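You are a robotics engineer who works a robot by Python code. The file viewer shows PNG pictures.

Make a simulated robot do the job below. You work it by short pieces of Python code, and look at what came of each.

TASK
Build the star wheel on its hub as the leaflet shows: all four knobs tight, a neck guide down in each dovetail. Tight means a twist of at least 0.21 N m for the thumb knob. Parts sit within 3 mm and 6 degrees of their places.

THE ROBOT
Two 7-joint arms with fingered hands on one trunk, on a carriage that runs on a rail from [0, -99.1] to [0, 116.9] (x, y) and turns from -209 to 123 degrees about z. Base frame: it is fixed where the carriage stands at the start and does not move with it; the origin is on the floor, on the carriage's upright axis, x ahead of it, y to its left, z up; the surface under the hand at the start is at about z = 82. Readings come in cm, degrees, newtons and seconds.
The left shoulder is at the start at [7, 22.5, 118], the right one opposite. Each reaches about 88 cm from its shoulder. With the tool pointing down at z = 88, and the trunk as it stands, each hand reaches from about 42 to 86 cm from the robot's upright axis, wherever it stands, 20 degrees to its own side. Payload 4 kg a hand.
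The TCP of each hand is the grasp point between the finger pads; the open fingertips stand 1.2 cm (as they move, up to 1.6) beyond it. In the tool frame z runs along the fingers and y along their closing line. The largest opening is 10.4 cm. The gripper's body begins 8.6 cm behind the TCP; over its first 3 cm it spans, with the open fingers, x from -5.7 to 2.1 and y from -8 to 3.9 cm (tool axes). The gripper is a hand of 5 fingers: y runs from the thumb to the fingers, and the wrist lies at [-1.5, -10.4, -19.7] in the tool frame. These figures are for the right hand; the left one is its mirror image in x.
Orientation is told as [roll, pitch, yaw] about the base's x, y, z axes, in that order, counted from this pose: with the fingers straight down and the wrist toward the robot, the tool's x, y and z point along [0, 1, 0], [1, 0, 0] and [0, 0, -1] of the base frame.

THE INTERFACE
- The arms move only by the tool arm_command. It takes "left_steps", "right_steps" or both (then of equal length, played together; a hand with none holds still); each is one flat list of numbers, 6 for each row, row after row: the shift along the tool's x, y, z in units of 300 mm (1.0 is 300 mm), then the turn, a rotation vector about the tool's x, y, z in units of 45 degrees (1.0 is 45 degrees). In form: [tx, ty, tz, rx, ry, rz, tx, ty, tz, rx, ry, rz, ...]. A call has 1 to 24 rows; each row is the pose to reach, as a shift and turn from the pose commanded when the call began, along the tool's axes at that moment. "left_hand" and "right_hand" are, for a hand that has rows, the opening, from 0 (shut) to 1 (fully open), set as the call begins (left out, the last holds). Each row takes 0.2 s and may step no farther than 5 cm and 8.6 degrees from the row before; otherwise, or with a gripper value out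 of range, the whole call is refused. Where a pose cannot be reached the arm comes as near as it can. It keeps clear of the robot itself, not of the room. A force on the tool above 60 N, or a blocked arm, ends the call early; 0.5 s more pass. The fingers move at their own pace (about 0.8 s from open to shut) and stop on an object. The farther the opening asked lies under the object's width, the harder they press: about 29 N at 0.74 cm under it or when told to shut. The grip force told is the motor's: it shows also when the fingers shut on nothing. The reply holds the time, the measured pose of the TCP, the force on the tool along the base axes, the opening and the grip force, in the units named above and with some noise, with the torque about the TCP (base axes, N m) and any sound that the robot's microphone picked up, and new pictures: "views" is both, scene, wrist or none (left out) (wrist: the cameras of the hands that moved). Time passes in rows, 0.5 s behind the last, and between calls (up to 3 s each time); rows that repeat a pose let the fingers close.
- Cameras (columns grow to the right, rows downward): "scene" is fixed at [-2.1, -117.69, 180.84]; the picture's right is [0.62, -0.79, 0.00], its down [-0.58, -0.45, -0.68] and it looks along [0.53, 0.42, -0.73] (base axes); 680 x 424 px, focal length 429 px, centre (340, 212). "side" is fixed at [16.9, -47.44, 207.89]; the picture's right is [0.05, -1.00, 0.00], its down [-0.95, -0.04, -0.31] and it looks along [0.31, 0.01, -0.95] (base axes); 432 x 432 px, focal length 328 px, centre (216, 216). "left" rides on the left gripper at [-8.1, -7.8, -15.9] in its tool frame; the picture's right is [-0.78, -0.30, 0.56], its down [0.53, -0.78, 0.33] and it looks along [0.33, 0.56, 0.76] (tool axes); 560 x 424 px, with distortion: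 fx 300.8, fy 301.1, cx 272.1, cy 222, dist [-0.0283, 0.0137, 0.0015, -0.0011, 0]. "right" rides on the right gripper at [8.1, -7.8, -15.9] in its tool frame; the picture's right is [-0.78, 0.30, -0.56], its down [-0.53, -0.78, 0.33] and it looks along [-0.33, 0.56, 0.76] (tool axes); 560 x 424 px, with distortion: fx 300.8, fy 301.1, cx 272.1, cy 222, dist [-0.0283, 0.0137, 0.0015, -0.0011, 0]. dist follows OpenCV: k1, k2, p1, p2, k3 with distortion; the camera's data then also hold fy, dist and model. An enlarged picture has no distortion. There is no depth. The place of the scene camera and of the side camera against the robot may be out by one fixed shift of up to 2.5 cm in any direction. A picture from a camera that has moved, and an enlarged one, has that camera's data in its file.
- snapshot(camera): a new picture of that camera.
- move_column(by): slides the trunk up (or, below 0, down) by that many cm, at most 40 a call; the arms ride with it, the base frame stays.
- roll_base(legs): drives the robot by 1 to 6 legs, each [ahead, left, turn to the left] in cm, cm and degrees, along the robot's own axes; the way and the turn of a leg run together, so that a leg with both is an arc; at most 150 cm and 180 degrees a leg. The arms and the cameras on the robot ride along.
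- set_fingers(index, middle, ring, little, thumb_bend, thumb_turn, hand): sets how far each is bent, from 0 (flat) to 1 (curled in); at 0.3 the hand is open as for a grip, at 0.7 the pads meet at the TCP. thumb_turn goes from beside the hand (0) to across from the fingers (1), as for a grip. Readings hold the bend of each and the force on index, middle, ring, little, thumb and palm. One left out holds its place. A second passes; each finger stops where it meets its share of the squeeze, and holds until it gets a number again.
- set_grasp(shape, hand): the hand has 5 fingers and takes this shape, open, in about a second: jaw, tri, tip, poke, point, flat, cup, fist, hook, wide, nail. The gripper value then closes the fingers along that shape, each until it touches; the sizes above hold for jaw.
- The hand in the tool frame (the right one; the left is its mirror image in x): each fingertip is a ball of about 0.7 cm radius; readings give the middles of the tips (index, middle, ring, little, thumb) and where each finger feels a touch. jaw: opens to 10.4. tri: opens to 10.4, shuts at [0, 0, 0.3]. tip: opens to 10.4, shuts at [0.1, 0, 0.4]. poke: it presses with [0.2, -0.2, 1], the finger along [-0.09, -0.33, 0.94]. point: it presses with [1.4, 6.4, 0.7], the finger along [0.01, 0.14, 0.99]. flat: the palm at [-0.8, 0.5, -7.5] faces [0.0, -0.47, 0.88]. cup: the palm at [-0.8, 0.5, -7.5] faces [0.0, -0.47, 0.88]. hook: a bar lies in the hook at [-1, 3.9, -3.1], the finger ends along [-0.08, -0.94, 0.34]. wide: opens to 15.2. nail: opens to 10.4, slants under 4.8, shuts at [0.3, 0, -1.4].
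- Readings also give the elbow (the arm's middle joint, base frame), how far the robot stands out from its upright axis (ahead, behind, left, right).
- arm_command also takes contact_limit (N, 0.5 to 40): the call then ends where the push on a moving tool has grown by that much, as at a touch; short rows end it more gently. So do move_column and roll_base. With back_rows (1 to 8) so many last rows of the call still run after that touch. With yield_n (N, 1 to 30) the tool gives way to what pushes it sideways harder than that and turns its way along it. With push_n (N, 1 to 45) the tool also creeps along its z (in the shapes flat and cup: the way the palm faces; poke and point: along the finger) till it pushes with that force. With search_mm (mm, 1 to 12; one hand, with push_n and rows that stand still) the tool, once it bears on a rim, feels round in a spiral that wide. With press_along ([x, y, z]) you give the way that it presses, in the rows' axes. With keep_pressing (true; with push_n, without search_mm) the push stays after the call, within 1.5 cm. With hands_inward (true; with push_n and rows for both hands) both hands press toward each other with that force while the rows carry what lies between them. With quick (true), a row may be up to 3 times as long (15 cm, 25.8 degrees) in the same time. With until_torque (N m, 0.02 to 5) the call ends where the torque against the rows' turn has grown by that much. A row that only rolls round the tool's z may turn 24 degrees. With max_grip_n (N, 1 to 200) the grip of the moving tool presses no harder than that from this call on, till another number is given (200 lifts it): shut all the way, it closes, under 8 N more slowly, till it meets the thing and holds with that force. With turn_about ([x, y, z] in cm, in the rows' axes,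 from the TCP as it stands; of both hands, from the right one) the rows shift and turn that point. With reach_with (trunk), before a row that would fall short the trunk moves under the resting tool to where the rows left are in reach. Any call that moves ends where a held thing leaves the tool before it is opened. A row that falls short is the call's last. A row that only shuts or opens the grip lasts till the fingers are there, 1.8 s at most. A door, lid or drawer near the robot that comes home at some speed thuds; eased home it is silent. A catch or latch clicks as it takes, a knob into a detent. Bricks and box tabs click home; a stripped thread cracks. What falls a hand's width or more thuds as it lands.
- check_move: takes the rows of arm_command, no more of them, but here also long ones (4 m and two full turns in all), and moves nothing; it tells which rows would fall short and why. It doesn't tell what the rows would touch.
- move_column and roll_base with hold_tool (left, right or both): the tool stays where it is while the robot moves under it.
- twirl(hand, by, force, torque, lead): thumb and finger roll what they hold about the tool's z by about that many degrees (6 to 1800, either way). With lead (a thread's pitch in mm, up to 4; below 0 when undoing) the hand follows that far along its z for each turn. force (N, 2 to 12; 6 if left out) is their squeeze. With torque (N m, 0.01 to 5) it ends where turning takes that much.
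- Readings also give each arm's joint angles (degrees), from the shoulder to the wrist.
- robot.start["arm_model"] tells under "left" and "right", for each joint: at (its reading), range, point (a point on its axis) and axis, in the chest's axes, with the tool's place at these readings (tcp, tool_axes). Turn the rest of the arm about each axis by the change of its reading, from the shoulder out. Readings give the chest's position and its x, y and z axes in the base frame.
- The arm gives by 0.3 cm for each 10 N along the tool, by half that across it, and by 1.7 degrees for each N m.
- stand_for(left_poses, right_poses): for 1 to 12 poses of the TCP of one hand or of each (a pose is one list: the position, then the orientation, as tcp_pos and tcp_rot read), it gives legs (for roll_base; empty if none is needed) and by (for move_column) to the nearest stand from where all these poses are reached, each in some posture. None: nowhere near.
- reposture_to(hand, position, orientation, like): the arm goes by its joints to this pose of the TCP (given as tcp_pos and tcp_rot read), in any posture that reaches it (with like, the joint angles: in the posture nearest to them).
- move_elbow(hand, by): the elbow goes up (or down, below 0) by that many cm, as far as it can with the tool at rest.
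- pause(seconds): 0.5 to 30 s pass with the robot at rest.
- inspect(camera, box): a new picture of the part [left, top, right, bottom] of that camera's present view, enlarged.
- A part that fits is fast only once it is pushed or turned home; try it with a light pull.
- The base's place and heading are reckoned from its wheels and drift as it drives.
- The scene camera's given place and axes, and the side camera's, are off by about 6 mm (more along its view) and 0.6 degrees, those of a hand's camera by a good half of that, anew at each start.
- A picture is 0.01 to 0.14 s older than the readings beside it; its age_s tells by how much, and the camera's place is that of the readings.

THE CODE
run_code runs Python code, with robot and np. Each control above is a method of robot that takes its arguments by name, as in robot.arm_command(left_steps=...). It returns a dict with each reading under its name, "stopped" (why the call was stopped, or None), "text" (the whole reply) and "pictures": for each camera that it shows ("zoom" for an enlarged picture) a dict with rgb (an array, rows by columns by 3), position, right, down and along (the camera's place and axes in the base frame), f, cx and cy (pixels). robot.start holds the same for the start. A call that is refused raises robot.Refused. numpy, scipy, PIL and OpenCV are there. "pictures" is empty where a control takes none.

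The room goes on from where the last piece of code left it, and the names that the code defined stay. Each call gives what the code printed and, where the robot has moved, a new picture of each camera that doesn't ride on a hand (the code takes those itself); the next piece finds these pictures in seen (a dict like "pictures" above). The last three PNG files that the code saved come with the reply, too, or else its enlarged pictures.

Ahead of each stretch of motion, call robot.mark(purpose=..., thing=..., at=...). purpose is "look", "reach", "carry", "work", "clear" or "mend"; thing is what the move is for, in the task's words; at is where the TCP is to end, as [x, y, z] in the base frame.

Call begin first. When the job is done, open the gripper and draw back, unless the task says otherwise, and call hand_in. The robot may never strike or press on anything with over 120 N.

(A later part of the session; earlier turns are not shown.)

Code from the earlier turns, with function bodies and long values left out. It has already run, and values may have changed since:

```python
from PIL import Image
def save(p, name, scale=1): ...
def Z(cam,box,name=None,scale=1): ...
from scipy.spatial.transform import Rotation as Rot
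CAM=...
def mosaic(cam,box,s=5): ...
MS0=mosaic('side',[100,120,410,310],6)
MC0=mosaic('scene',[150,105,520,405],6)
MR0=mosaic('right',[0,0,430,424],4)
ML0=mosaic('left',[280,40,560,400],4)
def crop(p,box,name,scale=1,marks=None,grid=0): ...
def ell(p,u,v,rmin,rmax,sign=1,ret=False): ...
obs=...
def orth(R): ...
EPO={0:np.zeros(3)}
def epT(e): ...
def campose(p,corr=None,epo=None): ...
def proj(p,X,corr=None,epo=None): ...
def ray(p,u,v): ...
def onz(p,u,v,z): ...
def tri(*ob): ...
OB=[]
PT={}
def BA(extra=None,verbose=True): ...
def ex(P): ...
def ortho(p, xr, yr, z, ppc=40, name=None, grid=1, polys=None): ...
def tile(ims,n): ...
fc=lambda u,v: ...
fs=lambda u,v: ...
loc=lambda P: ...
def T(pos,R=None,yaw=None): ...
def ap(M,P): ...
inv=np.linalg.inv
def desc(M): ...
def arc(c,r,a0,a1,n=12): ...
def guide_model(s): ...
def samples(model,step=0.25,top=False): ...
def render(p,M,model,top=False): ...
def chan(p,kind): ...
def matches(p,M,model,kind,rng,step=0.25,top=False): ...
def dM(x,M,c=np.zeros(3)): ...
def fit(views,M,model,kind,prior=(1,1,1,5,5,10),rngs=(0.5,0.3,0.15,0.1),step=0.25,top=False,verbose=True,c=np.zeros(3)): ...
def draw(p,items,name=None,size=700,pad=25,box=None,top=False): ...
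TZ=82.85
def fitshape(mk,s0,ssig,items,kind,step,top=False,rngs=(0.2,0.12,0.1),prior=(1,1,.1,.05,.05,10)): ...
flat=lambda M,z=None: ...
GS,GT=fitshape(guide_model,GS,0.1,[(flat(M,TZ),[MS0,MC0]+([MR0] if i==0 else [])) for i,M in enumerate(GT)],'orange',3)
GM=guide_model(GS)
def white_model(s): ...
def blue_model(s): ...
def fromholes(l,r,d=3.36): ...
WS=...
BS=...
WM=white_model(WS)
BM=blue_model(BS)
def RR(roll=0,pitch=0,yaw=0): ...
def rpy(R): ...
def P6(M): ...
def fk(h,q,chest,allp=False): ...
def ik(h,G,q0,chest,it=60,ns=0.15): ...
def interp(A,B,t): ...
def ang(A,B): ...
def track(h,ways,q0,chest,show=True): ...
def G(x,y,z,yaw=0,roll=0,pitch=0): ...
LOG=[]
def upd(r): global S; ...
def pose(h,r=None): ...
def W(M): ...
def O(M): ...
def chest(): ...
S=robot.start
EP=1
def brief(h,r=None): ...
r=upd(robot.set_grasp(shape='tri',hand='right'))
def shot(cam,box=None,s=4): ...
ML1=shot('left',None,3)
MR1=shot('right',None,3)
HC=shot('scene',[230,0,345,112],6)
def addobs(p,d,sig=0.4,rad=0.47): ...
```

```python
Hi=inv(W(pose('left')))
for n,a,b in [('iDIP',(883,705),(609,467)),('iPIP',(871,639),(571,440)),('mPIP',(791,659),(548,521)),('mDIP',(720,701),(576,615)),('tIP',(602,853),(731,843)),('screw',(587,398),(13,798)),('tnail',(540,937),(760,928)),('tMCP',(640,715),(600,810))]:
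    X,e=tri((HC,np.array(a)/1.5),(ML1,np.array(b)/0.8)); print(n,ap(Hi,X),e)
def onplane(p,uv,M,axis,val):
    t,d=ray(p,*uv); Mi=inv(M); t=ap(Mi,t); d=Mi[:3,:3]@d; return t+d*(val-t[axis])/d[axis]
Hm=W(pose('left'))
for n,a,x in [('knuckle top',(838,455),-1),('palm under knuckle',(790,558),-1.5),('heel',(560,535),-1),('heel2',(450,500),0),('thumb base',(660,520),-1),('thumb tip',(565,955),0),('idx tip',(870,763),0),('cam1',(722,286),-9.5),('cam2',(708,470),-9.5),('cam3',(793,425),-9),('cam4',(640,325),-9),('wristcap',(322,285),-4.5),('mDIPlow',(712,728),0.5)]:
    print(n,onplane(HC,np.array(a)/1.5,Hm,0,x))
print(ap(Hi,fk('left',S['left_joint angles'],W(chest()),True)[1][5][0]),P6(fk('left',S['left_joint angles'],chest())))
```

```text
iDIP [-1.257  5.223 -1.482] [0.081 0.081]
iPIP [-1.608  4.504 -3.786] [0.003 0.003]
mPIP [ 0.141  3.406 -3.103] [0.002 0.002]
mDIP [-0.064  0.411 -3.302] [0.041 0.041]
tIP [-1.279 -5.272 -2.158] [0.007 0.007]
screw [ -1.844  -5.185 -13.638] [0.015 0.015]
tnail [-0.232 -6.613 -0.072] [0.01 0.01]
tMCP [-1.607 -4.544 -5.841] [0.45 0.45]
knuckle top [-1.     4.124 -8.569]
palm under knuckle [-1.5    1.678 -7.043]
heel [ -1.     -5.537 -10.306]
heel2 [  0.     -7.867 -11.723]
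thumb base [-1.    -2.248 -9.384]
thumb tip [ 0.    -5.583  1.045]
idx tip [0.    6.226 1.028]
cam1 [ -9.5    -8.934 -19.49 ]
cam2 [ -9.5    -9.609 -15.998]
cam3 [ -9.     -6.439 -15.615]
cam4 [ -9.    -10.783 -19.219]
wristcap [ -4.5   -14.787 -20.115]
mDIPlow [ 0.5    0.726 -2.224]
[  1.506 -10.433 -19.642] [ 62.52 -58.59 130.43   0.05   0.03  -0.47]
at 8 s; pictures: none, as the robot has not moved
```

```python
RODOB=dict(FL=[(MC0,(754,618)),(MS0,(849,628)),(MR0,(1056,938))],NL=[(MC0,(645,705)),(MR0,(983,1120))],FR=[(MC0,(898.5,708)),(MS0,(1001,635))],NR=[(MC0,(791,799.5)),(MS0,(1001.5,749))])
OBJ={}
def refit0(verbose=False):
    global TZ,HUB,ROD,LEAF
    TZ=PT['S1'][2]-8.35
    ROD={k:tri(*o)[0] for k,o in RODOB.items()}; HUB=np.mean(list(ROD.values()),0)
    LEAF=tri((MC0,(831,468)),(MS0,(585,386)),(MR0,(730,491)))[0]
    PT['W2l']=onz(MS0,*obs['S']['W2l'],PT['W2r'][2])
    for k,M in dict(W1=fromholes(PT['W1l'],PT['W1r']),W2=fromholes(PT['W2l'],PT['W2r']),B1=fromholes(PT['B1l'],PT['B1r']),B2=fromholes(PT['B2r'],PT['B2l'])).items():
        if k not in MOVED: OBJ[k]=M
    for k in('K1','K2','K3','K4','S1','S2','S3'):
        if k not in MOVED: OBJ[k]=T([PT[k][0],PT[k][1],TZ])
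    for i in range(8):
        k='G%d'%i
        if k not in MOVED: GT[i]=OBJ[k]=fit([MS0,MC0],flat(GT[i]),GM,'orange',prior=(1,1,1,.02,.02,10),step=3,verbose=verbose)
MOVED=set(); refit0(True); print(TZ,HUB,ROD)
circ=lambda r,n=24:arc((0,0),r,0,360-360/n,n)
KM=[(circ(1.62,10),0.3,1.85)]; SM=[(circ(1.25),0,8.35)]
MODEL=lambda k:{'K':KM,'S':SM,'G':GM,'W':WM,'B':BM}[k[0]]
def sdpoly(P,poly):
    a=poly; b=np.roll(poly,-1,0); e=b-a; w=P[:,None,:]-a[None]; t=np.clip((w*e).sum(2)/((e*e).sum(1)+1e-12),0,1)
    d=np.linalg.norm(w-t[...,None]*e,axis=2).min(1)
    c=((a[:,1]>P[:,1:2])!=(b[:,1]>P[:,1:2]))&(P[:,0:1]<e[:,0]*(P[:,1:2]-a[:,1])/(e[:,1]+1e-12)+a[:,0])
    return np.where(c.sum(1)%2==1,-d,d)
def sdprism(P,M,model):
    L=ap(inv(M),P); out=np.full(len(P),99.)
    for poly,z0,z1 in model:
        d=sdpoly(L[:,:2],poly); dz=np.maximum(z0-L[:,2],L[:,2]-z1); out=np.minimum(out,np.where((d<0)&(dz<0),np.maximum(d,dz),np.hypot(np.maximum(d,0),np.maximum(dz,0))))
    return out
rect=lambda x0,x1,y0,y1:np.array([[x0,y0],[x1,y0],[x1,y1],[x0,y1]],float)
def statics():
    s={'table':(T([0,0,TZ]),[(rect(27,96.5,-123,5),-4,0)]),'hub':(T([HUB[0],HUB[1],TZ]),[(circ(7.8),0,0.8),(circ(6.75),3.9,4.95),(circ(1.45),0,6.5),(rect(-1.1,1.1,-9.4,9.4),0,0.6)]),
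       'leaf':(T(LEAF,Rot.from_euler('y',29.7,degrees=True).as_matrix()),[(rect(0,0.35,-41.7,0),0,30)]),'leafbase':(T([LEAF[0],LEAF[1],TZ]),[(rect(0,19,-41.7,0),0,0.35)]),
       'pegs':(T([0,0,TZ]),[(rect(69.3,73.6,-35.5,-14),0,0.5),(rect(70.9,71.9,-33.5,-16),0,2.3)]),
       'rails':(T([0,0,TZ]),[(rect(30,57,y-0.55,y+0.55),0,1.35) for y in(-21.8,-32.8,-83.2,-94.3)])}
    for k,X in ROD.items(): s['rod'+k]=(T([X[0],X[1],0]),[(circ(0.4,8),TZ+4,X[2])])
    return s
def caps(a,b,r0,r1=None,n=None):
    a=np.array(a,float);b=np.array(b,float); r1=r0 if r1 is None else r1; n=n or int(np.linalg.norm(b-a)/0.7)+2
    return [[*(a+(b-a)*t),r0+(r1-r0)*t] for t in np.linspace(0,1,n)]
def handpts(h,shape,w):
    y=w/2+0.7; Q=[]; act={'tip':1,'tri':2,'jaw':4,'two':2}[shape]
    for i,(xm,xt) in enumerate(((-0.9,-0.1 if shape=='tip' else -0.7),(1.05,1.0),(2.9,2.75),(4.7,4.2))):
        dz=-1.2*(i==3); m=[xm,2.5+dz,-7.9+dz*0.6]
        if i<act: pip=[xm*0.6+xt*0.4,y*0.45+1.9,-3.7+dz]; dip=[xm*0.25+xt*0.75,y*0.8+0.6,-1.5+dz]; tip=[xt,y,0.35+dz*1.5]
        elif shape=='two': pip=[xm,6.2+dz,-5.4+dz]; dip=[xm,8.6+dz,-3.9+dz]; tip=[xm,10.5+dz,-2.4+dz]
        else: pip=[xm*0.9,3.4+dz,-3.1+dz*0.6]; dip=[xm*0.85,0.4+dz*0.5,-3.2+dz*0.6]; tip=[xm*0.8,-0.7,-4.8]
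        Q+=caps(m,pip,1.0,0.95)+caps(pip,dip,0.9)+caps(dip,tip,0.8,0.72)
    Q+=caps([-0.2,-3,-9.5],[-0.4,-(y*0.3+2.8),-6.3],1.7,1.4)+caps([-0.4,-(y*0.3+2.8),-5.8],[-0.3,-(y*0.75+0.9),-2.2],1.1,1.0)+caps([-0.3,-(y*0.75+0.9),-2.2],[0,-y,0.25],0.9,0.75)
    for x in(-0.5,1.0,2.5,4.0): Q+=caps([x,2.3,-8.6],[x*0.8+0.3,-5.5,-12.3],1.75,2.0,8)
    Q+=[[1.5,-6.8,-14.9,4.0],[1.5,-10.4,-19.7,6.3],[-8.8,-8.6,-17.3,2.4]]+caps([-8,-8.8,-17.4],[-3,-9,-17.5],1.1)
    Q=np.array(Q)
    if h=='right': Q[:,0]*=-1
    return Q
def clear(h,Ms,shape,w,skip=(),held=None,n=4):
    Q=handpts(h,shape,w); Ms=[Ms] if isinstance(Ms,np.ndarray) and Ms.ndim==2 else Ms
    if held is not None:
        P,_=samples(MODEL(held[0]),0.8); Q=np.vstack([Q,np.c_[ap(held[1],P),np.zeros(len(P))]]); skip=tuple(skip)+(held[0],)
    sc=statics(); sc.update({k:(M,MODEL(k)) for k,M in OBJ.items()}); out={}
    for j,M in enumerate(Ms):
        P=ap(M,Q[:,:3])
        for k,(N,mod) in sc.items():
            if k in skip: continue
            if k[0] in 'KSGWB' and np.linalg.norm(P-N[:3,3],axis=1).min()>(20 if k[0] in'WB' else 13): continue
            d=sdprism(P,N,mod)-Q[:,3]; i=d.argmin()
            if k not in out or d[i]<out[k][0]: out[k]=(round(float(d[i]),2),j,Q[i,:3].round(1).tolist())
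    return sorted([(v[0],k,*v[1:]) for k,v in out.items()])[:n]
a=tri((MS0,(551,343.5)),(MR0,(716,414)),(MC0,(831,414)))[0]; print(a)
OBJ['S4']=T([a[0],a[1],TZ+1.25],(Rot.from_euler('z',-3,degrees=True)*Rot.from_euler('y',90,degrees=True)).as_matrix())
k=OBJ['K2'][:3,3]
def tilted(pos,yaw,tx=0,ty=0): return T(pos,RR(0,0,yaw)@Rot.from_rotvec(np.radians([tx,ty,0])).as_matrix())
for yaw in(-60,-45,-30,-15,0):
    for ty in(0,-15,-25,15):
        print(yaw,ty,clear('left',tilted(k+[0,0,1.5],yaw,0,ty),'tip',4.2,skip=('K2',),n=3))
```

```text
[  58.77  -64.27   82.79    0.      0.   -174.56] [('si', 70, 0.18), ('sc', 67, 0.12)]
[ 65.41 -70.87  82.72  -0.     0.   -20.05] [('si', 95, 0.17), ('sc', 52, 0.06)]
[ 61.36 -80.42  82.76   0.     0.   -62.8 ] [('si', 80, 0.18), ('sc', 82, 0.12)]
[ 78.59 -89.83  82.75   0.     0.   -14.49] [('si', 63, 0.19), ('sc', 36, 0.13)]
[  68.65  -95.27   82.76   -0.     -0.   -133.31] [('si', 91, 0.19), ('sc', 70, 0.13)]
[  70.89 -114.14   82.83    0.      0.    137.96] [('si', 83, 0.2), ('sc', 68, 0.12)]
[  46.59 -108.06   82.85    0.      0.    136.9 ] [('si', 79, 0.18), ('sc', 71, 0.1)]
[ 38.05 -70.21  82.76   0.     0.     1.46] [('si', 85, 0.15), ('sc', 58, 0.11)]
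82.74148091495451 [ 47.093 -58.933  99.627] {'FL': array([ 50.476, -54.585,  99.623]), 'NL': array([ 43.717, -54.548,  99.615]), 'FR': array([ 50.456, -63.316,  99.599]), 'NR': array([ 43.723, -63.283,  99.67 ])}
[ 74.927 -34.743  84.009]
-60 0 [(-0.28, 'S1', 0, [4.2, 2.2, -3.8]), (0.43, 'table', 0, [-0.1, 2.8, 0.4]), (1.11, 'hub', 0, [-0.1, 2.8, 0.4])]
-60 -15 [(-1.07, 'S1', 0, [4.0, 2.3, -8.6]), (0.47, 'table', 0, [-0.1, 2.8, 0.4]), (1.03, 'hub', 0, [-0.1, 2.8, 0.4])]
-60 -25 [(-1.29, 'S1', 0, [2.5, 2.3, -8.6]), (0.51, 'table', 0, [-0.1, 2.8, 0.4]), (0.99, 'hub', 0, [-0.1, 2.8, 0.4])]
-60 15 [(-0.54, 'rodFL', 0, [-0.4, 0.1, -9.7]), (0.42, 'hub', 0, [-0.6, 3.1, -4.3]), (0.42, 'table', 0, [-0.1, 2.8, 0.4])]
-45 0 [(-0.0, 'S1', 0, [2.6, 3.4, -3.1]), (0.43, 'table', 0, [-0.1, 2.8, 0.4]), (0.73, 'rodNL', 0, [-8.8, -8.6, -17.3])]
-45 -15 [(-0.38, 'S1', 0, [2.6, 3.4, -3.1]), (0.47, 'table', 0, [-0.1, 2.8, 0.4]), (1.66, 'hub', 0, [0.0, -2.8, 0.2])]
-45 -25 [(-0.49, 'S1', 0, [2.6, 3.4, -3.1]), (0.51, 'table', 0, [-0.1, 2.8, 0.4]), (1.62, 'hub', 0, [0.0, -2.8, 0.2])]
-45 15 [(-0.76, 'rodFL', 0, [-0.3, -1.0, -10.2]), (0.42, 'table', 0, [-0.1, 2.8, 0.4]), (0.66, 'S1', 0, [2.6, 3.4, -3.1])]
-30 0 [(-0.15, 'rodNL', 0, [-8.8, -8.6, -17.3]), (0.34, 'S1', 0, [2.6, 3.4, -3.1]), (0.43, 'table', 0, [-0.1, 2.8, 0.4])]
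-30 -15 [(0.44, 'S1', 0, [2.6, 3.4, -3.1]), (0.47, 'table', 0, [-0.1, 2.8, 0.4]), (0.95, 'hub', 0, [0.0, -2.8, 0.2])]
-30 -25 [(0.38, 'S1', 0, [0.9, 3.4, -3.1]), (0.51, 'table', 0, [-0.1, 2.8, 0.4]), (0.91, 'hub', 0, [0.0, -2.8, 0.2])]
-30 15 [(-1.25, 'rodFL', 0, [-0.3, -2.2, -10.7]), (-0.56, 'rodNL', 0, [1.5, -10.4, -19.7]), (0.41, 'hub', 0, [-0.4, -3.3, -4.0])]
-15 0 [(0.33, 'hub', 0, [0.0, -2.8, 0.2]), (0.43, 'table', 0, [-0.1, 2.8, 0.4]), (0.8, 'S1', 0, [0.9, 3.4, -3.1])]
-15 -15 [(0.28, 'hub', 0, [0.0, -2.8, 0.2]), (0.47, 'table', 0, [-0.1, 2.8, 0.4]), (0.9, 'S1', 0, [0.9, 3.4, -3.1])]
-15 -25 [(0.25, 'hub', 0, [0.0, -2.8, 0.2]), (0.51, 'table', 0, [-0.1, 2.8, 0.4]), (1.04, 'S1', 0, [-0.6, 3.2, -3.7])]
-15 15 [(-2.06, 'rodNL', 0, [1.5, -10.4, -19.7]), (-1.97, 'rodFL', 0, [-0.2, -3.3, -11.2]), (-1.41, 'rodNR', 0, [-8.8, -8.6, -17.3])]
0 0 [(-0.72, 'rodNL', 0, [1.5, -10.4, -19.7]), (-0.18, 'hub', 0, [0.0, -2.8, 0.2]), (-0.0, 'rodFL', 0, [-0.2, -3.3, -11.2])]
0 -15 [(-0.2, 'hub', 0, [0.0, -2.8, 0.2]), (0.47, 'table', 0, [-0.1, 2.8, 0.4]), (1.27, 'S1', 0, [-0.6, 3.2, -3.7])]
0 -25 [(-0.21, 'hub', 0, [0.0, -2.8, 0.2]), (0.51, 'table', 0, [-0.1, 2.8, 0.4]), (1.52, 'S1', 0, [-0.6, 3.2, -3.7])]
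0 15 [(-2.17, 'rodNL', 0, [1.5, -10.4, -19.7]), (-1.63, 'rodFL', 0, [1.1, -4.4, -11.8]), (-0.85, 'hub', 0, [-0.3, -3.2, -3.4])]
at 8 s; pictures: none, as the robot has not moved
```

```python
CMD={h:pose(h) for h in('left','right')}
def plen(A,B,v,w): return max(np.linalg.norm(B[:3,3]-A[:3,3])/v,ang(A,B)/w,1e-6)
def path(A,ways,v=4.6,w=8.0,acc=0.34,vend=0.12,n=None):
    ways=[x if isinstance(x,tuple) else (x,0.5) for x in ways]   # (pose, blend share of the shorter leg or cm if >=1)
    P=[A]+[x[0] for x in ways]; D=[A]; cur=A
    for i in range(1,len(P)):
        if i<len(P)-1:
            b=ways[i-1][1]; l0=plen(P[i-1],P[i],v,w); l1=plen(P[i],P[i+1],v,w)
            t0,t1=(b,b) if b<1 else (min(0.5,b/v/l0),min(0.5,b/v/l1))
            a=interp(P[i],P[i-1],t0); c=interp(P[i],P[i+1],t1)
            D+=[interp(cur,a,t) for t in np.linspace(0,1,12)[1:]]+[interp(interp(a,P[i],t),interp(P[i],c,t),t) for t in np.linspace(0,1,16)[1:]]; cur=c
        else: D+=[interp(cur,P[i],t) for t in np.linspace(0,1,16)[1:]]
    s=np.r_[0,np.cumsum([plen(D[i],D[i+1],v,w) for i in range(len(D)-1)])]; L=s[-1]
    ss=np.linspace(0,L,400); sp=np.minimum(1,np.minimum(np.sqrt(vend**2+2*acc*ss),np.sqrt(vend**2+2*acc*(L-ss))))
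    tt=np.r_[0,np.cumsum(np.diff(ss)/((sp[1:]+sp[:-1])/2))]; N=n or max(1,int(np.ceil(tt[-1]-0.15))); out=[]
    for k in range(1,N+1):
        x=np.interp(tt[-1]*k/N,tt,ss); i=min(np.searchsorted(s,x,'right')-1,len(D)-2); out.append(interp(D[i],D[i+1],min(1,(x-s[i])/(s[i+1]-s[i]))))
    return out
def rows(C,Ms):
    o=[]
    for M in Ms:
        D=inv(C)@M; o+=list(D[:3,3]/30)+list(Rot.from_matrix(D[:3,:3]).as_rotvec()/np.radians(45))
    return [round(float(x),6) for x in o]
def cur(h): return W(CMD[h])
def pad(d):
    n=max(len(v) for v in d.values()); return {h:list(v)+[v[-1]]*(n-len(v)) for h,v in d.items()},n
def chk(**d):
    d,n=pad(d); idx=np.unique(np.linspace(0,n-1,min(n,24)).round().astype(int))
    r=robot.check_move(**{h+'_steps':rows(CMD[h],[O(d[h][i]) for i in idx]) for h in d}); print(r['text']); return r
def run(left=None,right=None,lw=None,rw=None,quiet=False,**kw):
    d,n=pad({h:v for h,v in(('left',left),('right',right)) if v is not None}); k=int(np.ceil(n/24)); cuts=np.linspace(0,n,k+1).round().astype(int)
    for a,b in zip(cuts[:-1],cuts[1:]):
        args={h+'_steps':rows(CMD[h],[O(M) for M in d[h][a:b]]) for h in d}
        if a==0:
            if lw is not None: args['left_hand']=float(lw)
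            if rw is not None: args['right_hand']=float(rw)
        r=upd(robot.arm_command(**args,**kw))
        for h in d:
            tgt=O(d[h][b-1]); m=pose(h); F=np.linalg.norm(r[h+'_contact_force']); far=np.linalg.norm(m[:3,3]-tgt[:3,3])>0.4 or ang(m,tgt)>1.5
            CMD[h]=m if (r['stopped'] or far or 'push_n' in kw or 'yield_n' in kw) else (interp(tgt,m,0.35) if F<2.5 else tgt)
        if r['stopped']: break
    if not quiet:
        for h in d: brief(h); print('   off target',(pose(h)[:3,3]-O(d[h][-1])[:3,3]).round(2),round(ang(pose(h),O(d[h][-1])),2))
    ex_=[l for l in r['text'].split('\n') if not l.startswith(('left_','right_','time','trunk travel','robot x','stands out','chest '))]
    if ex_: print('   >>',ex_)
    return r
def up(M,dz=0,dx=0,dy=0): return T([dx,dy,dz])@M
def back(M,d): return M@T([0,0,-d])
def knob_model(s): return [(circ(s[0],10),s[1],s[2])]
items=[]
for k,vs in(('K1',[MS0,MC0,MR0]),('K2',[MR0,ML1]),('K3',[MS0,MC0,MR0,ML0]),('K4',[MS0,ML0])):
    best=None
    for y0 in(0,12,24):
        M=fit(vs,OBJ[k]@T([0,0,0],yaw=y0),KM,'black',prior=(.03,.03,.03,.02,.02,30),step=3,verbose=False,rngs=(0.3,0.15,0.1))
        P,_=samples(KM,3); e=np.concatenate([np.abs(((proj(p,ap(M,P[i]))-q)*n).sum(1)) for p in vs for i,q,n in [matches(p,M,KM,'black',4,3)]]).mean()
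        if best is None or e<best[0]: best=(e,M)
    items.append((best[1],vs))
KS,Ms=fitshape(knob_model,np.array([1.62,0.3,1.85]),0.2,items,'black',3,prior=(.03,.03,.01,.02,.02,20)); KM=knob_model(KS)
for k,M in zip(('K1','K2','K3','K4'),Ms): OBJ[k]=M
Image.fromarray(tile([draw(MR0,[(OBJ[k],KM)],size=400) for k in('K1','K2','K3')]+[draw(MC0,[(OBJ[k],KM)],size=400) for k in('K1','K3')]+[draw(ML0,[(OBJ['K4'],KM)],size=400)],3)).save('a.png')
gK2=tilted(OBJ['K2'][:3,3]+[0,0,1.5],-22,0,-15); gG7=tilted(OBJ['G7'][:3,3]+[0,0,1.9],91.5)
pl=path(cur('left'),[(up(gK2,22,0,4),0.5),back(gK2,7)]); pr=path(cur('right'),[(G(44,-88,106,40),0.5),up(gG7,7)])
print(len(pl),len(pr)); chk(left=pl,right=pr)
print(clear('left',pl,'tip',4.2),clear('right',pr+[gG7],'tri',4.2,skip=('G7',)))
```

```text
shape [1.583 0.24  1.915] med 0.5124348021420393
[ 44.71 -45.06  82.63  -0.    -0.    18.61]
[ 54.33 -52.13  82.61  -0.    -0.     6.81]
[ 83.82 -19.37  82.6    0.    -0.    18.79]
[ 53.79 -10.05  82.72   0.    -0.     2.33]
12 15
every row is in reach
left fingertips at the last pose, as now bent (base frame): [[60.3, -53.1, 90.7], [55.4, -48.8, 95.2], [55.8, -47.1, 95.5], [56.1, -45.9, 95.8], [49.4, -48.7, 90.7]]
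right fingertips at the last pose, as now bent (base frame): [[37.3, -65.0, 91.5], [39.0, -64.8, 91.4], [40.7, -71.5, 96.8], [41.9, -71.6, 97.3], [38.4, -76.6, 91.6]]
[(1.4, 'S1', 11, [-0.2, 2.8, -0.3]), (4.3, 'hub', 11, [0.0, -2.8, 0.2]), (4.34, 'rodFL', 11, [0.0, -2.8, 0.2]), (5.54, 'K2', 11, [-0.1, 2.8, 0.4])] [(0.85, 'table', 15, [0.7, 2.8, 0.4]), (2.52, 'hub', 15, [-2.6, 3.4, -3.1]), (2.72, 'rodNR', 15, [-4.0, 2.3, -8.6]), (7.45, 'rodFR', 15, [-4.0, 2.3, -8.6])]
at 8 s; pictures: scene, side, a.png
```

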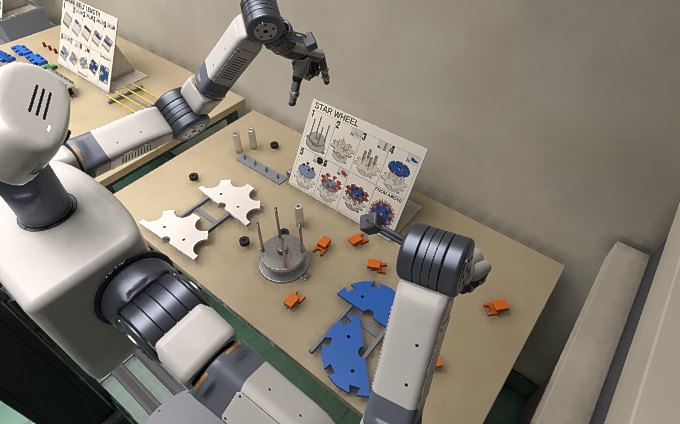

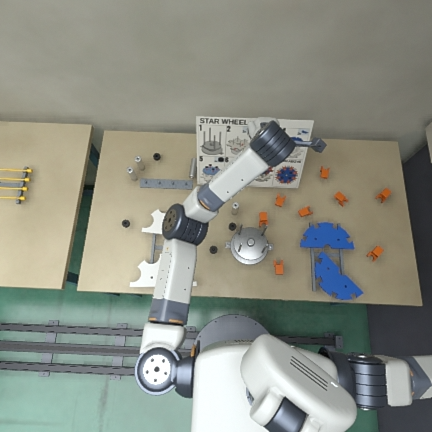

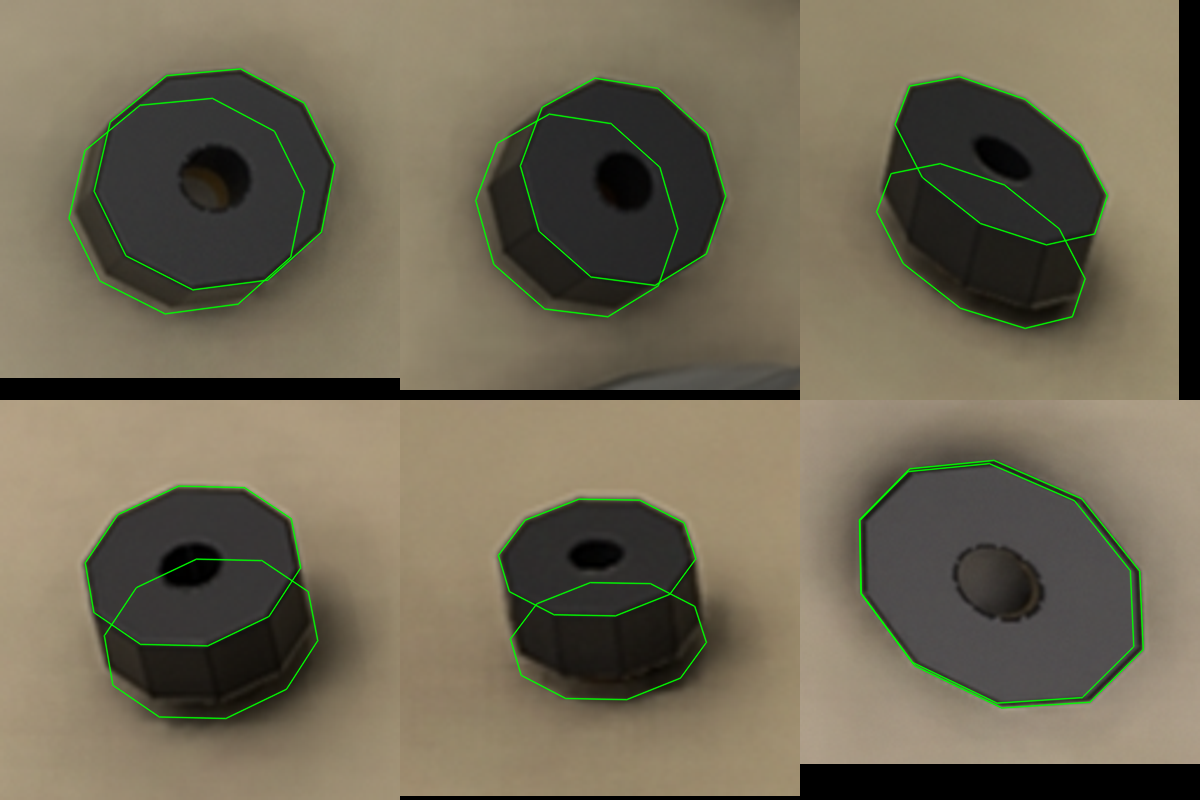

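```python
KM=[(circ(1.58,10),0.5,1.85)]
for k in('K1','K2','K3','K4'): OBJ[k][2,3]=PT[k][2]-1.85
KY={k:desc(OBJ[k])[5] for k in('K1','K2','K3','K4')}
gK2=tilted(OBJ['K2'][:3,3]+[0,0,1.5],-17,0,-16)
pl=path(cur('left'),[(up(gK2,22,0,5),0.5),back(gK2,8)],n=15); pr=path(cur('right'),[(G(44,-88,106,40),0.5),up(gG7,7)])
def mark(p,t,M): robot.mark(purpose=p,thing=t,at=[round(float(x),1) for x in O(M)[:3,3]])
mark('reach','knob and neck guide lying under the place of the white plates',gK2)
r=run(left=pl,right=pr,lw=0.385,rw=0.385)
ML2=shot('left',[230,120,560,424],4); MR2=shot('right',[0,60,350,424],4)
save(ML2,'a.png',0.8); save(MR2,'b.png',0.8)
```

```text
left t 11.2 stop None pos [54.88, -50.55, 91.73] [-16.0, 0.0, -16.7] F [0.2, 0.5, 0.1] Tq [0.0, -0.01, -0.01] w 3.92 g 0.1
   bend [0.54, 0.93, 0.95, 0.96, 0.55, 1.0] ff [0.1, 0.1, 0.0, 0.1, 0.0, 0.0] q [35.4, 33.4, -48.6, 104.1, 39.0, -63.4, 39.8] elb [25.43, -17.81, 104.95]
   tips [[0.02, 2.73, 0.42], [0.98, -0.34, -4.73], [2.44, -0.66, -5.44], [3.74, -0.87, -6.13], [0.04, -2.86, 0.32]]
   off target [-0.11 -0.01 -0.16] 0.17
right t 11.2 stop None pos [38.32, -70.82, 91.69] [-0.1, 0.0, 91.5] F [0.3, -0.4, -0.4] Tq [0.03, 0.01, 0.01] w 4.05 g 0.1
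   bend [0.54, 0.55, 0.95, 0.96, 0.54, 1.0] ff [0.1, 0.0, 0.1, 0.1, 0.0, 0.0] q [20.0, 42.6, -34.5, 118.7, 74.3, -79.0, -45.3] elb [16.95, -102.44, 104.06]
   tips [[0.73, 2.67, 0.4], [-0.91, 2.73, 0.37], [-2.55, -0.75, -5.53], [-3.66, -0.82, -6.04], [-0.05, -2.86, 0.38]]
   off target [ 0.21 -0.06  0.03] 0.16
   >> ["left joints allow a turn about the tool's z of: [190.0, -140.0]", "right joints allow a turn about the tool's z of: [150.0, -180.0]"]
at 11 s; pictures: scene, side, a.png, b.png
```

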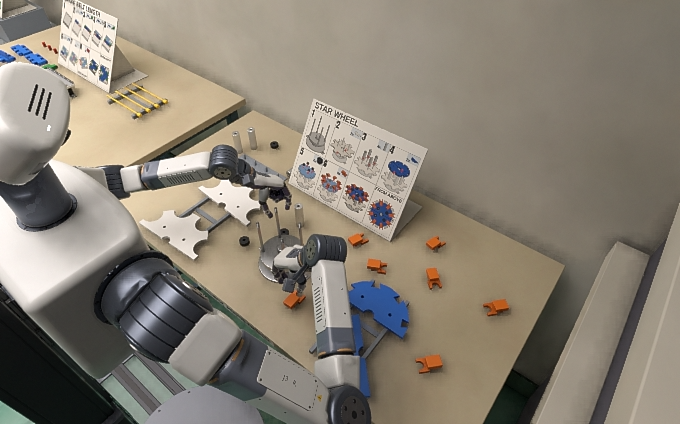

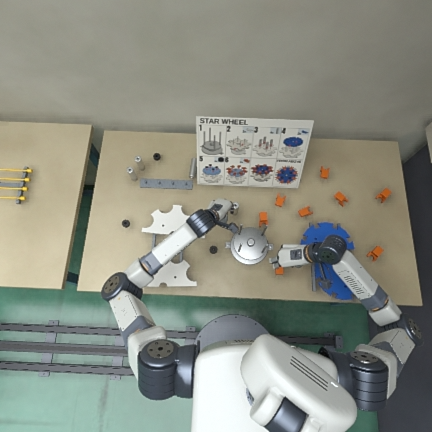

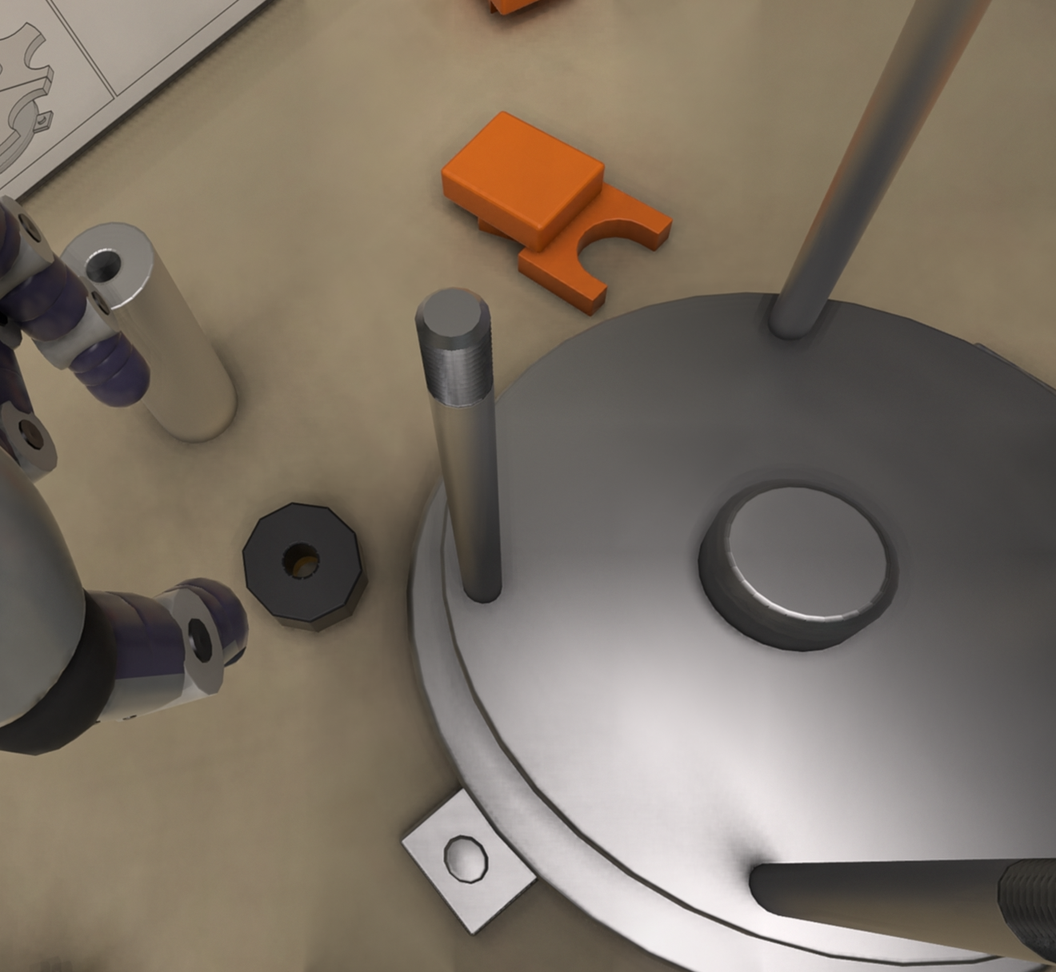

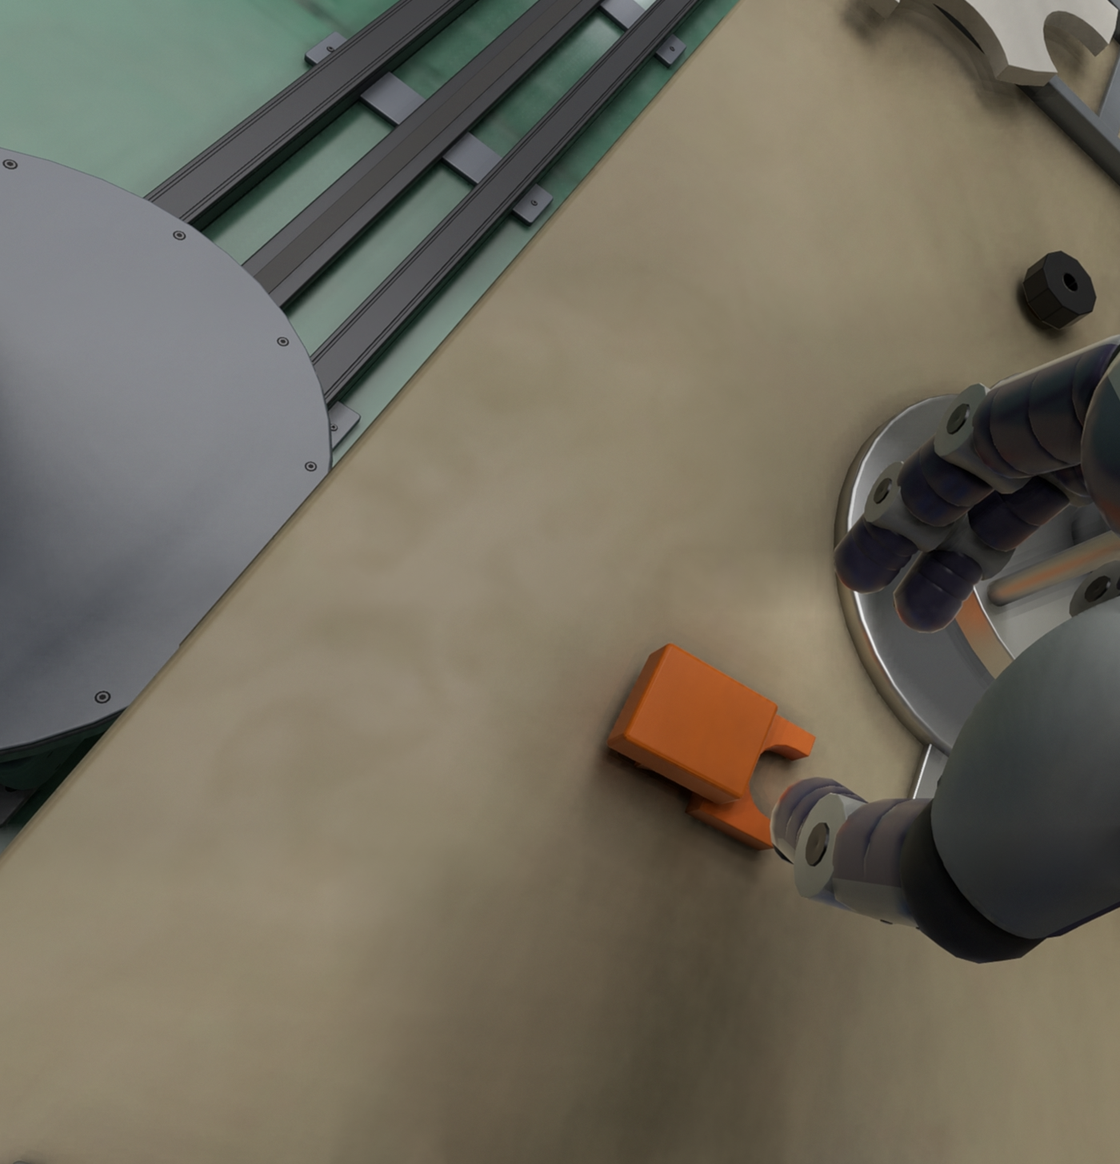

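```python
GPTS=np.array([[-1.74,1.34,2.25],[-1.74,-1.34,2.25],[3.7,0,0.9]])
def addguide(p,k,M=None,tag='',sig=0.7):
    M=fit([p],OBJ[k] if M is None else M,GM,'orange',prior=(1,1,.05,.3,.3,5),step=4,rngs=(0.9,0.5,0.3,0.15,0.1))
    for j,q in enumerate(GPTS): OB.append((p,k+tag+'_%d'%j,proj(p,ap(M,q))))
    return M
addobs(ML2,{'S1':(102/.8,267/.8),'K2':(301/.8,560/.8)},0.6); addobs(MR2,{'K1':(1071/.8,282/.8)},0.6)
for k,o in RODOB.items():
    for p,uv in o: 
        if p is not MR0 : OB.append((p,'rod'+k,np.array(uv)))
OB.append((ML2,'rodFL',np.array((454.5/.8,315/.8)))); OB.append((MR0,'rodNL',np.array((983,1120))))
for p,k in((ML2,'G0'),(ML1,'G0'),(MS0,'G0'),(MC0,'G0'),(MR2,'G7'),(MS0,'G7'),(MC0,'G7'),(MR1,'G5'),(MS0,'G5'),(MC0,'G5'),(MR1,'G3'),(ML1,'G3'),(MS0,'G3'),(MC0,'G3'),(MR1,'G6'),(MS0,'G6'),(MC0,'G6')): addguide(p,k)
BA(ex)
```

```text
S1 off [-2.8  8.9] ax [0.97 0.75] 0.1 ok
K2 off [-1.8  9.9] ax [1.09 1.05] 0.21 ok
K1 off [-3.1 -4.9] ax [0.95 0.5 ] 0.13 ok
[  58.64  -64.06   82.81    0.13    0.21 -174.81] [('le', 88, 0.07)]
[  58.78  -64.24   82.82   -1.2     0.85 -174.64] [('le', 179, 0.19)]
[  58.82  -64.28   82.78   -0.04    0.24 -174.51] [('si', 91, 0.17)]
[  58.75  -64.28   82.79   -0.09    0.03 -174.75] [('sc', 87, 0.11)]
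[ 37.92 -69.83  82.7   -0.9   -0.05   1.13] [('ri', 63, 0.1)]
[ 38.06 -70.22  82.76  -0.1   -0.23   1.62] [('si', 111, 0.16)]
[ 38.05 -70.21  82.78   0.14   0.08   1.35] [('sc', 74, 0.11)]
[  70.88 -114.15   82.82   -0.06    0.01  137.8 ] [('ri', 96, 0.19)]
[  70.92 -114.17   82.84   -0.14    0.09  137.96] [('si', 108, 0.17)]
[  70.86 -114.14   82.85    0.09    0.1   137.85] [('sc', 86, 0.11)]
[ 78.54 -89.88  82.76   0.13   0.09 -14.26] [('ri', 47, 0.2)]
[ 78.64 -89.8   82.78  -0.07  -0.1  -14.25] [('le', 74, 0.19)]
[ 78.61 -89.86  82.75  -0.14   0.18 -14.15] [('si', 81, 0.18)]
[ 78.57 -89.82  82.76   0.15   0.23 -14.48] [('sc', 52, 0.12)]
[  46.58 -108.07   82.87    0.35    0.19  136.39] [('ri', 118, 0.18)]
[  46.6  -108.07   82.85    0.06    0.04  136.73] [('si', 99, 0.18)]
[  46.56 -108.06   82.89    0.04    0.06  136.86] [('sc', 92, 0.1)]
cost 28.80081785478104 shift [-0.009  0.186  1.06 ]
scene [ 0.871  0.074 -0.208] [-0.005 -0.822 -2.05 ]
side [0.119 0.143 0.197] [-0.493 -0.396 -0.477]
left [-0.133 -0.052  0.128] [-0.048  0.302  0.159]
right [ 0.062  0.013 -0.101] [-0.081  0.078 -0.145]
epoch 1 [0.093 0.289] -0.13059023654994445
B1l [ 50.293 -84.472  84.719] [0.16 0.11 0.19] [('si', 0.1), ('sc', 0.1), ('ri', 0.2)]
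B1r [ 50.286 -93.244  84.718] [0.17 0.12 0.19] [('si', 0.1), ('sc', 0.1), ('ri', 0.0), ('ri', 0.0)]
B2l [ 38.87  -88.551  84.727] [0.16 0.11 0.19] [('si', 0.0), ('sc', 0.0), ('ri', 0.2), ('ri', 0.1)]
B2r [ 32.515 -94.591  84.686] [0.17 0.12 0.19] [('si', 0.0), ('sc', 0.0)]
G0_0 [ 60.59  -65.451  84.724] [0.13 0.11 0.19] [('le', 0.2), ('le', 0.4), ('si', 0.6), ('sc', 0.2)]
G0_1 [ 60.347 -62.764  84.716] [0.12 0.11 0.19] [('le', 0.4), ('le', 0.5), ('si', 0.5), ('sc', 0.1)]
G0_2 [ 55.024 -64.606  83.343] [0.12 0.1  0.19] [('le', 0.4), ('le', 0.1), ('si', 0.8), ('sc', 0.0)]
G3_0 [ 77.322 -88.187  84.682] [0.19 0.14 0.19] [('ri', 0.2), ('le', 0.2), ('si', 0.3), ('sc', 0.2)]
G3_1 [ 76.66  -90.799  84.672] [0.19 0.14 0.19] [('ri', 0.3), ('le', 0.2), ('si', 0.2), ('sc', 0.2)]
G3_2 [ 82.298 -90.842  83.298] [0.2  0.15 0.19] [('ri', 0.1), ('le', 0.2), ('si', 0.1), ('sc', 0.1)]
G5_0 [  71.371 -116.533   84.695] [0.24 0.16 0.2 ] [('ri', 0.0), ('si', 0.1), ('sc', 0.1)]
G5_1 [  73.172 -114.534   84.704] [0.24 0.16 0.2 ] [('ri', 0.1), ('si', 0.1), ('sc', 0.1)]
G5_2 [  68.207 -111.867   83.344] [0.23 0.15 0.2 ] [('ri', 0.2), ('si', 0.1), ('sc', 0.1)]
G6_0 [  46.883 -110.438   84.724] [0.21 0.14 0.2 ] [('ri', 0.2), ('si', 0.1), ('sc', 0.1)]
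G6_1 [  48.725 -108.473   84.733] [0.21 0.14 0.2 ] [('ri', 0.3), ('si', 0.1), ('sc', 0.1)]
G6_2 [  43.827 -105.714   83.344] [0.2  0.13 0.2 ] [('ri', 0.2), ('si', 0.1), ('sc', 0.2)]
G7_0 [ 36.105 -68.951  84.74 ] [0.11 0.09 0.19] [('ri', 0.3), ('si', 0.1), ('sc', 0.2)]
G7_1 [ 36.178 -71.635  84.725] [0.12 0.09 0.19] [('ri', 0.4), ('si', 0.2), ('sc', 0.3)]
G7_2 [ 41.637 -70.159  83.325] [0.12 0.09 0.19] [('ri', 0.5), ('si', 0.2), ('sc', 0.3)]
K1 [ 44.543 -44.963  84.232] [0.08 0.08 0.19] [('si', 0.3), ('sc', 0.3), ('ri', 0.2), ('ri', 0.4)]
K2 [ 54.226 -52.062  84.23 ] [0.1  0.09 0.19] [('sc', 0.1), ('ri', 0.1), ('le', 0.4), ('le', 0.3)]
K3 [ 83.884 -19.101  84.248] [0.13 0.16 0.19] [('si', 0.1), ('sc', 0.2), ('ri', 0.1), ('le', 0.2)]
K4 [53.69  -9.744 84.231] [0.09 0.12 0.19] [('si', 0.2), ('le', 0.1)]
S1 [ 60.691 -52.803  90.815] [0.11 0.1  0.19] [('si', 0.4), ('sc', 0.2), ('ri', 0.1), ('le', 0.4), ('le', 0.5)]
S2 [ 73.89  -10.556  90.802] [0.11 0.15 0.19] [('si', 0.1), ('sc', 0.1), ('le', 0.1), ('le', 0.3)]
S3 [ 78.935 -13.171  90.807] [0.12 0.15 0.19] [('si', 0.1), ('sc', 0.2), ('le', 0.0)]
W1l [ 53.207 -24.82   84.722] [0.08 0.1  0.19] [('si', 0.0), ('sc', 0.1), ('ri', 0.1)]
W1r [ 52.662 -33.577  84.726] [0.08 0.09 0.19] [('si', 0.2), ('sc', 0.0), ('ri', 0.1)]
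W2r [ 33.29  -31.162  84.723] [0.07 0.08 0.19] [('si', 0.1), ('sc', 0.0)]
leafTR [ 87.086 -78.9   108.81 ] [0.18 0.15 0.19] [('si', 0.3), ('sc', 0.3), ('le', 0.0)]
rodFL [ 50.35  -54.569  99.425] [0.1  0.09 0.18] [('sc', 0.1), ('si', 0.5), ('le', 0.1)]
rodFR [ 50.327 -63.34   99.399] [0.11 0.09 0.19] [('sc', 0.0), ('si', 0.0)]
rodNL [ 43.571 -54.519  99.384] [0.09 0.08 0.18] [('sc', 0.2), ('ri', 0.2)]
rodNR [ 43.566 -63.314  99.467] [0.11 0.09 0.19] [('sc', 0.1), ('si', 0.1)]
at 11 s; pictures: none, as the robot has not moved
```

```python
sc_=np.linalg.norm(PT['W1l']-PT['W1r'])/8.704; print(sc_)
WS0,BS0,GS0=WS.copy(),BS.copy(),GS.copy()
WS=WS0*sc_;BS=BS0*sc_;GS=GS0*sc_; WM=white_model(WS);BM=blue_model(BS);GM=guide_model(GS); HD=3.38
fromholes.__defaults__=(HD,)
_refit0=refit0
def refit():
    global TZ,ROD,HUB
    _refit0(); TZ=PT['K1'][2]-1.85; ROD={k:PT['rod'+k] for k in RODOB}; HUB=np.mean(list(ROD.values()),0)
    for k in('K1','K2','K3','K4'):
        if k not in MOVED: OBJ[k]=T([*PT[k][:2],TZ],yaw=KY[k])
refit(); print(TZ,[desc(OBJ['G%d'%i]) for i in (0,7)])
def gG(M,sgn): return M@T([-0.25,0,1.95],RR(0,0,90*sgn))
gK2=tilted(OBJ['K2'][:3,3]+[0,0,1.55],-17,0,-16); gG7=gG(OBJ['G7'],1)
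pl=path(cur('left'),[(back(gK2,3),0.5),gK2],v=2); pr=path(cur('right'),[(up(gG7,3),0.5),gG7],v=2,n=len(pl))
print(len(pl),clear('left',pl,'tip',4.0,skip=('K2',)),clear('right',pr,'tri',4.1,skip=('G7',)))
r=run(left=pl,right=pr)
if max(np.linalg.norm(r[h+'_contact_force']) for h in CMD)<3:
    r=run(left=[cur('left')],right=[cur('right')],lw=0,rw=0,max_grip_n=12)
ML3=shot('left',[230,160,420,350],4); MR3=shot('right',[130,160,320,350],4)
Image.fromarray(np.hstack([ML3['rgb'],MR3['rgb']])).save('a.png')
```

```text
1.0079838506947456
82.38235601947869 [array([  58.73,  -64.27,   82.46,    0.  ,    0.  , -174.57]), array([ 37.9 , -70.25,  82.43,   0.  ,   0.  ,   1.55])]
7 [(0.5, 'hub', 6, [0.0, -2.7, 0.2]), (0.52, 'table', 6, [-0.1, 2.7, 0.4]), (0.86, 'S1', 6, [0.9, 3.4, -3.1]), (1.53, 'rodNL', 6, [-8.8, -8.6, -17.3])] [(0.93, 'table', 6, [-1.0, 2.8, 0.4]), (2.72, 'hub', 6, [-2.6, 3.4, -3.1]), (2.83, 'rodNR', 6, [-4.0, 2.3, -8.6]), (7.49, 'rodFR', 0, [-4.0, 2.3, -8.6])]
left t 13.0 stop None pos [54.14, -52.04, 83.87] [-16.0, 0.0, -16.7] F [-0.1, 1.2, -0.4] Tq [0.01, -0.04, -0.01] w 3.92 g 0.1
   bend [0.54, 0.93, 0.95, 0.96, 0.55, 1.0] ff [0.0, 0.1, 0.0, 0.1, 0.0, 0.0] q [29.6, 29.6, -51.3, 96.2, 32.5, -54.1, 38.5] elb [23.42, -19.64, 102.28]
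   tips [[0.02, 2.73, 0.42], [0.98, -0.34, -4.73], [2.44, -0.66, -5.44], [3.74, -0.87, -6.13], [0.04, -2.86, 0.32]]
   off target [-0.11  0.19 -0.06] 0.17
right t 13.0 stop None pos [37.83, -70.3, 84.47] [-0.1, 0.1, 91.5] F [0.0, -0.4, -0.5] Tq [0.02, 0.03, -0.02] w 4.05 g 0.0
   bend [0.54, 0.55, 0.95, 0.96, 0.54, 1.0] ff [0.0, 0.1, 0.0, 0.0, 0.0, 0.0] q [14.9, 40.5, -38.1, 111.5, 69.6, -71.8, -52.6] elb [15.32, -101.64, 102.49]
   tips [[0.73, 2.67, 0.4], [-0.91, 2.73, 0.37], [-2.55, -0.75, -5.53], [-3.66, -0.82, -6.04], [-0.05, -2.86, 0.38]]
   off target [0.11 0.16 0.09] 0.23
   >> ["left joints allow a turn about the tool's z of: [180.0, -100.0]", "right joints allow a turn about the tool's z of: [130.0, -190.0]"]
left t 14.7 stop None pos [54.14, -52.05, 83.9] [-16.0, 0.0, -16.7] F [0.8, -0.5, 0.0] Tq [0.0, 0.0, 0.0] w 2.78 g 11.8
   bend [0.59, 0.99, 1.0, 1.0, 0.59, 1.0] ff [10.0, 0.0, 0.0, 0.1, 10.0, 0.1] q [29.6, 29.5, -51.3, 96.2, 32.5, -54.1, 38.6] elb [23.42, -19.64, 102.28]
   tips [[0.02, 1.99, 0.44], [0.9, -0.45, -5.62], [2.45, -0.69, -6.42], [3.64, -0.68, -6.99], [0.03, -1.96, 0.26]]
   off target [-0.07  0.11 -0.01] 0.11
right t 14.7 stop None pos [37.79, -70.3, 84.44] [0.0, 0.1, 91.5] F [1.1, 0.3, -0.1] Tq [-0.02, 0.03, 0.06] w 2.39 g 12.0
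   bend [0.62, 0.62, 0.99, 1.0, 0.6, 1.0] ff [6.2, 4.6, 0.1, 0.1, 10.6, 0.0] q [14.3, 40.0, -37.4, 111.4, 69.1, -72.2, -52.9] elb [14.61, -101.09, 102.72]
   tips [[0.79, 1.71, 0.37], [-0.92, 1.81, 0.28], [-2.43, -0.67, -6.16], [-3.61, -0.77, -6.78], [0.02, -2.08, 0.28]]
   off target [0.03 0.1  0.03] 0.14
   >> ["left joints allow a turn about the tool's z of: [180.0, -100.0]", "right joints allow a turn about the tool's z of: [130.0, -190.0]"]
at 15 s; pictures: scene, side, a.png
```

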